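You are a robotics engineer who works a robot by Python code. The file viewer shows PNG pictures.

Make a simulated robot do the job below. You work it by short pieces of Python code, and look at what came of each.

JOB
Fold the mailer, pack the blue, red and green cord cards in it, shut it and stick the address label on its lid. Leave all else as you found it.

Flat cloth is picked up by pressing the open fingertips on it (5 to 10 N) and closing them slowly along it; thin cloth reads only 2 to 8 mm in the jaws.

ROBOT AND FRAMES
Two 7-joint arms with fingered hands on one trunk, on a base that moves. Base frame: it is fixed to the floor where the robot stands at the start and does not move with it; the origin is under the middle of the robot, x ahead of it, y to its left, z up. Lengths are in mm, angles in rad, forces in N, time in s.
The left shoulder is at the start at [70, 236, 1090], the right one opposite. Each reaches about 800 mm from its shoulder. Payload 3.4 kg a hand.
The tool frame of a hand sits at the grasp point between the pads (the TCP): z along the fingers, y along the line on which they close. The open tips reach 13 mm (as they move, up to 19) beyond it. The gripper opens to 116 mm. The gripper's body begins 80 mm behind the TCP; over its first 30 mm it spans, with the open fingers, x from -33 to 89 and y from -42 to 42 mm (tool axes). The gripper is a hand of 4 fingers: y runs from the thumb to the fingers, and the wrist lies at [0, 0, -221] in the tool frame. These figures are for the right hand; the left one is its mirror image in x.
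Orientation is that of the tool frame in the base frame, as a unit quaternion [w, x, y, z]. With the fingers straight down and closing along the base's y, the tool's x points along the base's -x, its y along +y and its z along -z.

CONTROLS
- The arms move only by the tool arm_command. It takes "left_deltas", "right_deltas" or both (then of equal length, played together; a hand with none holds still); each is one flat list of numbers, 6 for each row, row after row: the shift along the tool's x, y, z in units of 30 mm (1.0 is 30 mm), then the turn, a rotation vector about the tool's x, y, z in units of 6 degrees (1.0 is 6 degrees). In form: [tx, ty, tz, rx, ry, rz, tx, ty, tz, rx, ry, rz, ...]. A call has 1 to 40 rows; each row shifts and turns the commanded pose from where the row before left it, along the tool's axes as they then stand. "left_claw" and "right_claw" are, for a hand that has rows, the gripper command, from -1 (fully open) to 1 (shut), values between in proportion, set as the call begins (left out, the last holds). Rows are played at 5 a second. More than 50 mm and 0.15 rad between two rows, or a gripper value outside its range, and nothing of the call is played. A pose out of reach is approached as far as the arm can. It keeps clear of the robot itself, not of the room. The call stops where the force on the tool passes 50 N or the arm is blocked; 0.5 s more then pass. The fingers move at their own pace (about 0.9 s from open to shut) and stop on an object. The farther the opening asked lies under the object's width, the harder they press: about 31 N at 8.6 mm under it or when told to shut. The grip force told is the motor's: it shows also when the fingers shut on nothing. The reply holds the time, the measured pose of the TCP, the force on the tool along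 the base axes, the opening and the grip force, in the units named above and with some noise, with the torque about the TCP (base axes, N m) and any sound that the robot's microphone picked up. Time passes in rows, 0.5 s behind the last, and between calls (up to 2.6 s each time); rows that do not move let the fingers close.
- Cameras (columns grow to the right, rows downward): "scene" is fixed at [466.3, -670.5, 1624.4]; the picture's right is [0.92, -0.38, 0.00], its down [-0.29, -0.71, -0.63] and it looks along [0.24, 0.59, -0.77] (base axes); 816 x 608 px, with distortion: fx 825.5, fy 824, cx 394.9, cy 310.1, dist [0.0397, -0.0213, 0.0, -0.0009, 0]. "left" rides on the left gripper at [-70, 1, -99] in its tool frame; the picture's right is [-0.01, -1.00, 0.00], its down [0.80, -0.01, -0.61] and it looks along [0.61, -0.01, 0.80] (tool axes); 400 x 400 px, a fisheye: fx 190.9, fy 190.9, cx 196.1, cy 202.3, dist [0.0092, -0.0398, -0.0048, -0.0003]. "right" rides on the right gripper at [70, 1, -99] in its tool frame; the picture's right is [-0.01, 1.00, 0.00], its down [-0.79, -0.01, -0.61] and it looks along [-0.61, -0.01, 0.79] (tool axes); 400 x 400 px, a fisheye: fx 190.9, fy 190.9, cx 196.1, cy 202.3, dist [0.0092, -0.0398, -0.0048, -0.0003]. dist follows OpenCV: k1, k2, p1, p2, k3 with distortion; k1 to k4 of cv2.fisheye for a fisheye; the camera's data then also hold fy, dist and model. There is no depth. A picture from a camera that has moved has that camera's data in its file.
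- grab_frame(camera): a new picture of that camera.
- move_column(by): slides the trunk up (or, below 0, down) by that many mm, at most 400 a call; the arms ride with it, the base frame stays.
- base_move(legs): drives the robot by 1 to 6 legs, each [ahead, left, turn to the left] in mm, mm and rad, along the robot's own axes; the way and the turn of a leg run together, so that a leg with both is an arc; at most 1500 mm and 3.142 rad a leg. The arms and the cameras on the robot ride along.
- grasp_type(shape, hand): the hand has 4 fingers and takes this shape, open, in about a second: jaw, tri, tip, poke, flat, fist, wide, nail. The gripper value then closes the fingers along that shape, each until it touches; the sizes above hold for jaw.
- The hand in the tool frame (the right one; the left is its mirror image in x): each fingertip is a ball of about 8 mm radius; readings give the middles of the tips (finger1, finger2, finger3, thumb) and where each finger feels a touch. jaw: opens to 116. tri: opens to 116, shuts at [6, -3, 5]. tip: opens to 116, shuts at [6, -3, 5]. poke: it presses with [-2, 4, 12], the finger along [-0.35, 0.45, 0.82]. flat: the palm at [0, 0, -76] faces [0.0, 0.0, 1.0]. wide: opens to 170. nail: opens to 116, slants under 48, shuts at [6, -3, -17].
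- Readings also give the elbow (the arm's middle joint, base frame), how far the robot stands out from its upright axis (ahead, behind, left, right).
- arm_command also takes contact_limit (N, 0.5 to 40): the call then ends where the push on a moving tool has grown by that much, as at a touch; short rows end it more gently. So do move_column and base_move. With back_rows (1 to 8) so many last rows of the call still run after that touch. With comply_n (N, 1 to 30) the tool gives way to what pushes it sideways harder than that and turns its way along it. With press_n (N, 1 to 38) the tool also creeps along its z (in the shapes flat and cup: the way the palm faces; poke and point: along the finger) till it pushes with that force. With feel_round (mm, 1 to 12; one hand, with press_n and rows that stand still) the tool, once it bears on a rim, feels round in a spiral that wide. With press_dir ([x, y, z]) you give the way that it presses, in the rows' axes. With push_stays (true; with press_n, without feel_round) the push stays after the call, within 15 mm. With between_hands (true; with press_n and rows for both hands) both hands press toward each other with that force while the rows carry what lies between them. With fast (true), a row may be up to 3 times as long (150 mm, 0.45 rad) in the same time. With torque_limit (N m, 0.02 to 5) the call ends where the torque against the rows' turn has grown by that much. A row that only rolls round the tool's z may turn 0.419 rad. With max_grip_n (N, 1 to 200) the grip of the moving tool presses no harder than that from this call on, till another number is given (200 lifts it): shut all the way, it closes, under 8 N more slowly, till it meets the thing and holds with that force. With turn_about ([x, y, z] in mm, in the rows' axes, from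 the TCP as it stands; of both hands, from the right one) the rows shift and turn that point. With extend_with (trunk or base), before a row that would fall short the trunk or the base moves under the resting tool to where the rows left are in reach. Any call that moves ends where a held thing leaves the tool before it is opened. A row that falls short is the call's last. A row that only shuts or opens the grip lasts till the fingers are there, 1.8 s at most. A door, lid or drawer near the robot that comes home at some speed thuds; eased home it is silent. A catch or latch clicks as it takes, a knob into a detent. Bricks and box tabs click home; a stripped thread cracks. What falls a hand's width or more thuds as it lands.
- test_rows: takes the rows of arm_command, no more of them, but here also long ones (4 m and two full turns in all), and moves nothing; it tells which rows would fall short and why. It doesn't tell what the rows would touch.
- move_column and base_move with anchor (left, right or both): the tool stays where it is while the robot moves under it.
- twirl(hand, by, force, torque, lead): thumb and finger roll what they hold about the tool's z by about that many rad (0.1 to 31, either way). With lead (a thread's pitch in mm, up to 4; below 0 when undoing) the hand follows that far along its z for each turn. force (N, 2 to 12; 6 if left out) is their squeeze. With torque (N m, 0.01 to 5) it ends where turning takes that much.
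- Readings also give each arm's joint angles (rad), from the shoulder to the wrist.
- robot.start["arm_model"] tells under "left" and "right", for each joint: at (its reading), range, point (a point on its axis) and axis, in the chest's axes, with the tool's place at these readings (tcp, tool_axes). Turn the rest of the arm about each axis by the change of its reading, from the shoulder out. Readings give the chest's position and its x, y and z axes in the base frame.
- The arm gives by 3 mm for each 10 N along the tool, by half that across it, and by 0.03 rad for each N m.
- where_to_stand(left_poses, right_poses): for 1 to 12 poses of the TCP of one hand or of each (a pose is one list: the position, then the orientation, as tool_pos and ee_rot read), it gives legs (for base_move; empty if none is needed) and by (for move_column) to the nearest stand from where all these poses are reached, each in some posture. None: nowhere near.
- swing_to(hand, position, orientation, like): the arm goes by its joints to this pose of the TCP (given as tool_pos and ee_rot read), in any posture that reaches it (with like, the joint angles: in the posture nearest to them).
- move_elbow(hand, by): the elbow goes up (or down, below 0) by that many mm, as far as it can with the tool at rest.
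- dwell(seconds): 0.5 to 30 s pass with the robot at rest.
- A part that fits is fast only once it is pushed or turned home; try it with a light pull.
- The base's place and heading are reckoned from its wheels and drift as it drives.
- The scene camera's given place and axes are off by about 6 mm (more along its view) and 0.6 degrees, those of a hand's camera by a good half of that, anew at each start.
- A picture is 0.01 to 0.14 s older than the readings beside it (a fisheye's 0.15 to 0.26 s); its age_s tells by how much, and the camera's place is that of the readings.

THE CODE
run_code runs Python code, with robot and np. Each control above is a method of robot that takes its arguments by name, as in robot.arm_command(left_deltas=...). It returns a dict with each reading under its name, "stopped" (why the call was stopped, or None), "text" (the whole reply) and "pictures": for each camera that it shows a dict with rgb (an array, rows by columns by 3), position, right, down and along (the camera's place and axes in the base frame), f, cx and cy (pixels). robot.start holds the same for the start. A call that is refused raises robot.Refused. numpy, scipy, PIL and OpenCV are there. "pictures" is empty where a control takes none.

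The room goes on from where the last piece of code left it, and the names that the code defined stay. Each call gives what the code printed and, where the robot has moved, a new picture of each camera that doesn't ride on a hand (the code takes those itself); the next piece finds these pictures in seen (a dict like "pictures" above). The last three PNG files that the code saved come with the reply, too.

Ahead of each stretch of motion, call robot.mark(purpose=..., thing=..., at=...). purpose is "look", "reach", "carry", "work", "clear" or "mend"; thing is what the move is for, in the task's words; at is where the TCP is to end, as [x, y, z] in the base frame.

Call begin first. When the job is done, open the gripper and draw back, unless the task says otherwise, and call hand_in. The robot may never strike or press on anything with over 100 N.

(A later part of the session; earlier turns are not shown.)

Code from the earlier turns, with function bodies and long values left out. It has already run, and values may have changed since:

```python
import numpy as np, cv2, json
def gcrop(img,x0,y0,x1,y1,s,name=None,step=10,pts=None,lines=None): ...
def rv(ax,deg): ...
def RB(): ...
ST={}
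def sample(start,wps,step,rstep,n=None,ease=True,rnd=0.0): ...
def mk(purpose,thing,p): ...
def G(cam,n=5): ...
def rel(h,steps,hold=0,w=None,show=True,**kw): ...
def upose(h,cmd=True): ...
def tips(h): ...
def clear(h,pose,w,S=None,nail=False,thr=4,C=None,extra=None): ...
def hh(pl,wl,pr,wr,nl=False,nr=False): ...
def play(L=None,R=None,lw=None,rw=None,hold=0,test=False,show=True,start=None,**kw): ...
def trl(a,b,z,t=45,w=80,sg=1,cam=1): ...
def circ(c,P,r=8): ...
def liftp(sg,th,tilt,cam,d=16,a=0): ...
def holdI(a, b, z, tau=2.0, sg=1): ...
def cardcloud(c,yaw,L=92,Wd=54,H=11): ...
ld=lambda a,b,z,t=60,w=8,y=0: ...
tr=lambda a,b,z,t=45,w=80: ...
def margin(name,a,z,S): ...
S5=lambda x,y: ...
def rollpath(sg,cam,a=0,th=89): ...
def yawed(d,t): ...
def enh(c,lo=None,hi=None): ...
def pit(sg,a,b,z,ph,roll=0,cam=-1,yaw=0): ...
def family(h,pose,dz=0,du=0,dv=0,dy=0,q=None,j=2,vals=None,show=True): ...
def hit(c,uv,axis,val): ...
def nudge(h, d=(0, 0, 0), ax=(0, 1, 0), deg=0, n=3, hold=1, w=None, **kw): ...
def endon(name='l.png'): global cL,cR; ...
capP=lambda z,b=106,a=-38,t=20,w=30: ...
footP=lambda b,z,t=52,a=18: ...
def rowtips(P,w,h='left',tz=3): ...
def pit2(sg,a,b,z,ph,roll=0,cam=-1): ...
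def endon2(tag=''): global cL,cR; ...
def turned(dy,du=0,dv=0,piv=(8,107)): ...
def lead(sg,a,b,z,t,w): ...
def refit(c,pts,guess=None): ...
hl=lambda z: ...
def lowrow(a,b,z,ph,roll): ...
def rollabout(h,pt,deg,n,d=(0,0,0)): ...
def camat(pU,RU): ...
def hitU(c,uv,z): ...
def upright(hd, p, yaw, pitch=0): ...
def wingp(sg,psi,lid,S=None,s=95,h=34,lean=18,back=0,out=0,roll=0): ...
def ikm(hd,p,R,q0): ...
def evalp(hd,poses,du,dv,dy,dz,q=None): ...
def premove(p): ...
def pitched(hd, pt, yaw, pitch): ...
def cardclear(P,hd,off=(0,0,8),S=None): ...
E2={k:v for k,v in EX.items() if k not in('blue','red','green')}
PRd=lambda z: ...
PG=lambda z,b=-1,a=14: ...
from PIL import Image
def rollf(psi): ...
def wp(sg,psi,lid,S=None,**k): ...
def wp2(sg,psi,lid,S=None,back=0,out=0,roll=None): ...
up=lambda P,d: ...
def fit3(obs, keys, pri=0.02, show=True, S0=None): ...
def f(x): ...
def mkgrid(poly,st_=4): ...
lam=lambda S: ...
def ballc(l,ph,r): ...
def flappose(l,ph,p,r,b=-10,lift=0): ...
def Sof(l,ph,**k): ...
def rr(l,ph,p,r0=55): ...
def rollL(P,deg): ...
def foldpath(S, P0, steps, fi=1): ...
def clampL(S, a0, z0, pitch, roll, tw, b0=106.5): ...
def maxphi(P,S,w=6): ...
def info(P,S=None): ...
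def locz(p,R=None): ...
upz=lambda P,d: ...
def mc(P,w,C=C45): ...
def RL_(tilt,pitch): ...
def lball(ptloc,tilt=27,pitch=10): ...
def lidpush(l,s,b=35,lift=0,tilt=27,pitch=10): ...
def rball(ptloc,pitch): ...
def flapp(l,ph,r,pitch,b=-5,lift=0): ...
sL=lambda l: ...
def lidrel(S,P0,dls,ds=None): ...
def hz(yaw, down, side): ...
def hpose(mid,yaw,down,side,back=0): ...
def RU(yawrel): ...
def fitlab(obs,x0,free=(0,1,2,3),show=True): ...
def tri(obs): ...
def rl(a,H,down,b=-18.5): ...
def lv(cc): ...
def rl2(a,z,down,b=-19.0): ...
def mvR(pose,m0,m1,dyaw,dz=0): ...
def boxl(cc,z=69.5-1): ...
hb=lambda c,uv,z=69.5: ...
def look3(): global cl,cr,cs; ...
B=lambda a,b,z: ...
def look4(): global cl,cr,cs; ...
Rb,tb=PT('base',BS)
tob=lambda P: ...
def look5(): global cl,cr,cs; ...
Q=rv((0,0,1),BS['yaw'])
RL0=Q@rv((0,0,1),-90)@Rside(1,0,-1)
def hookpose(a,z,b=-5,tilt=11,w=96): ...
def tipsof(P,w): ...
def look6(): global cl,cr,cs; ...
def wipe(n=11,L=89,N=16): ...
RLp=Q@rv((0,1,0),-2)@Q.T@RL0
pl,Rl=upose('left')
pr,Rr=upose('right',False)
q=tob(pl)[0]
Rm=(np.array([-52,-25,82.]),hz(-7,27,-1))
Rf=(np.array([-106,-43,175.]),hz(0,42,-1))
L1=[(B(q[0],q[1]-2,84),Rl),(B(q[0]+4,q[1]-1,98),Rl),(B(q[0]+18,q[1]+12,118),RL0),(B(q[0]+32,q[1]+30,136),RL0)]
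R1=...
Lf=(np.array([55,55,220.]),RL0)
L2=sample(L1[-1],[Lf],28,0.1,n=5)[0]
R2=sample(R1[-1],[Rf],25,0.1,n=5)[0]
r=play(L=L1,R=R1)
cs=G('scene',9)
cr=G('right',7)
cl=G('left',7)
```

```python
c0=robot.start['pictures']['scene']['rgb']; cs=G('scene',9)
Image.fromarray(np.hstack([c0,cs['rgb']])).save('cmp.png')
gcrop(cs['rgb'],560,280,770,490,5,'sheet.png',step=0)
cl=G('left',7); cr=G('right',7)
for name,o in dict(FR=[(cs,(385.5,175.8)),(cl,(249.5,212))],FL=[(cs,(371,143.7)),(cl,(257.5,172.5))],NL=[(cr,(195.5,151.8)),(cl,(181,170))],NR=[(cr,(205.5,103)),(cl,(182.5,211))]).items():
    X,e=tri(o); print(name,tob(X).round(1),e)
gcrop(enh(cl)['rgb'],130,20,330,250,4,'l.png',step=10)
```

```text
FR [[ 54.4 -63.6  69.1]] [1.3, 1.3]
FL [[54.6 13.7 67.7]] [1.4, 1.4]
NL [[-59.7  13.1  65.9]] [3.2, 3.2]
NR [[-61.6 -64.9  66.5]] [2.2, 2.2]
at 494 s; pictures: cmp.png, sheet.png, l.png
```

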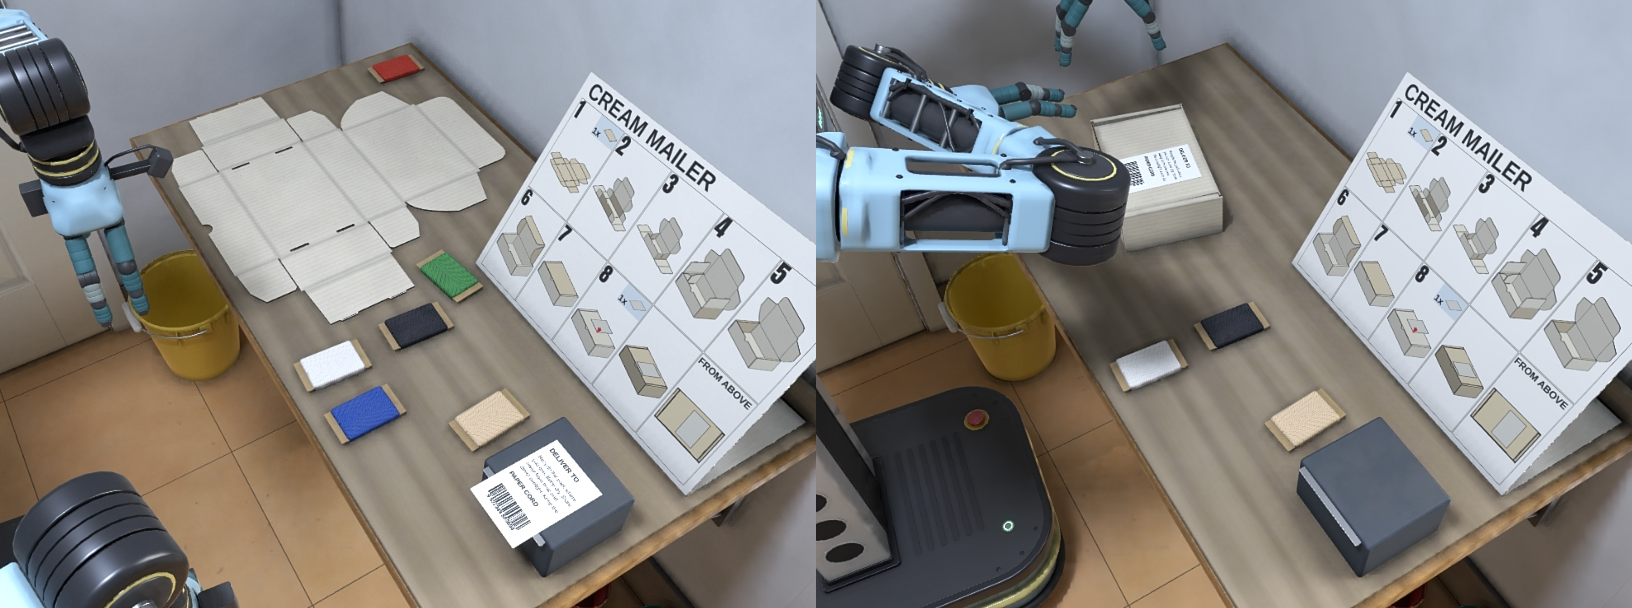

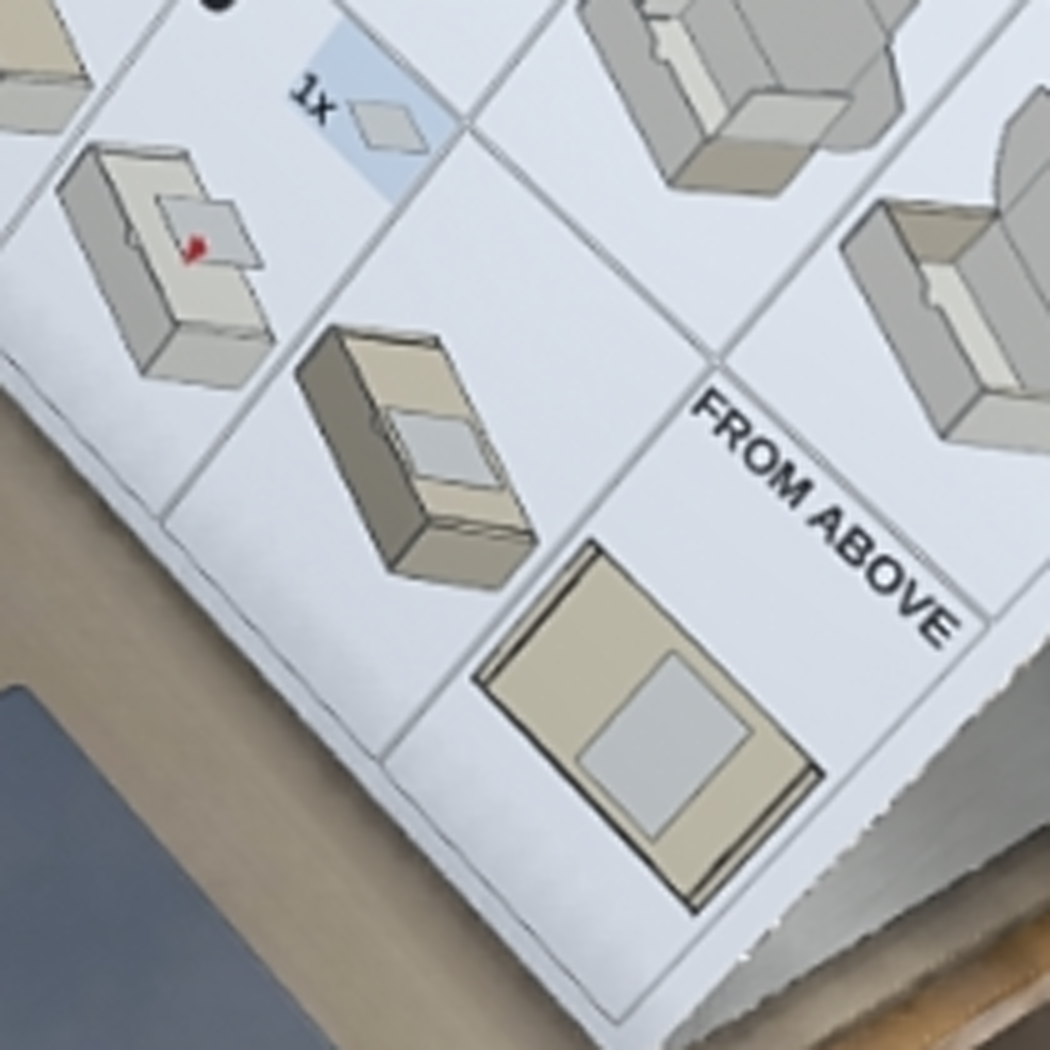

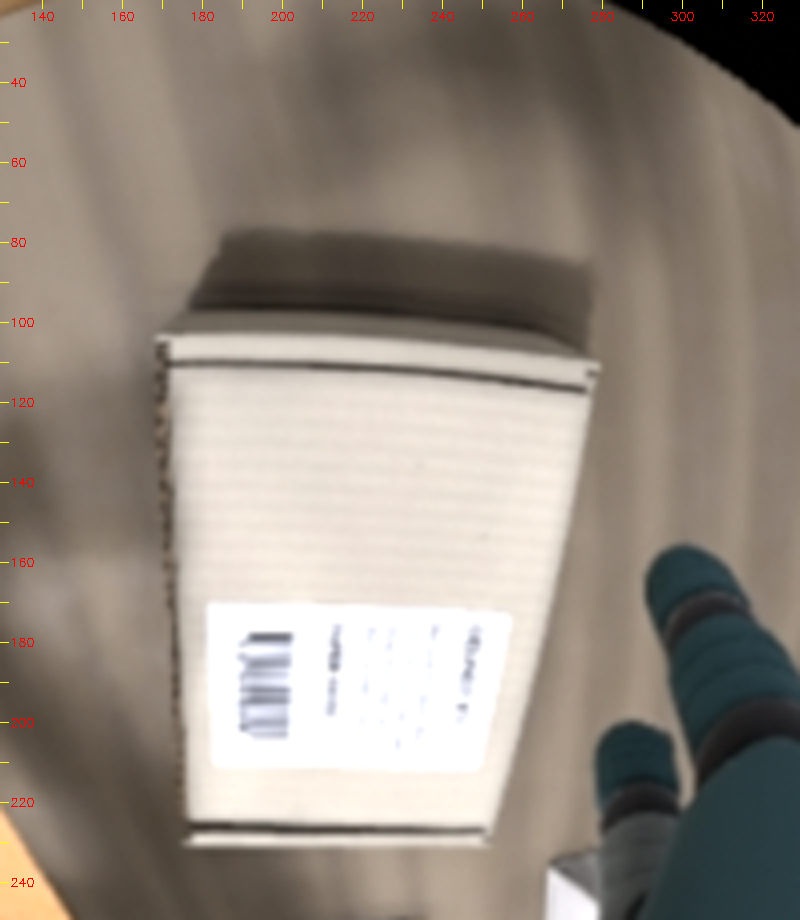

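Request:
hand_in()

```text
Handed in.
```

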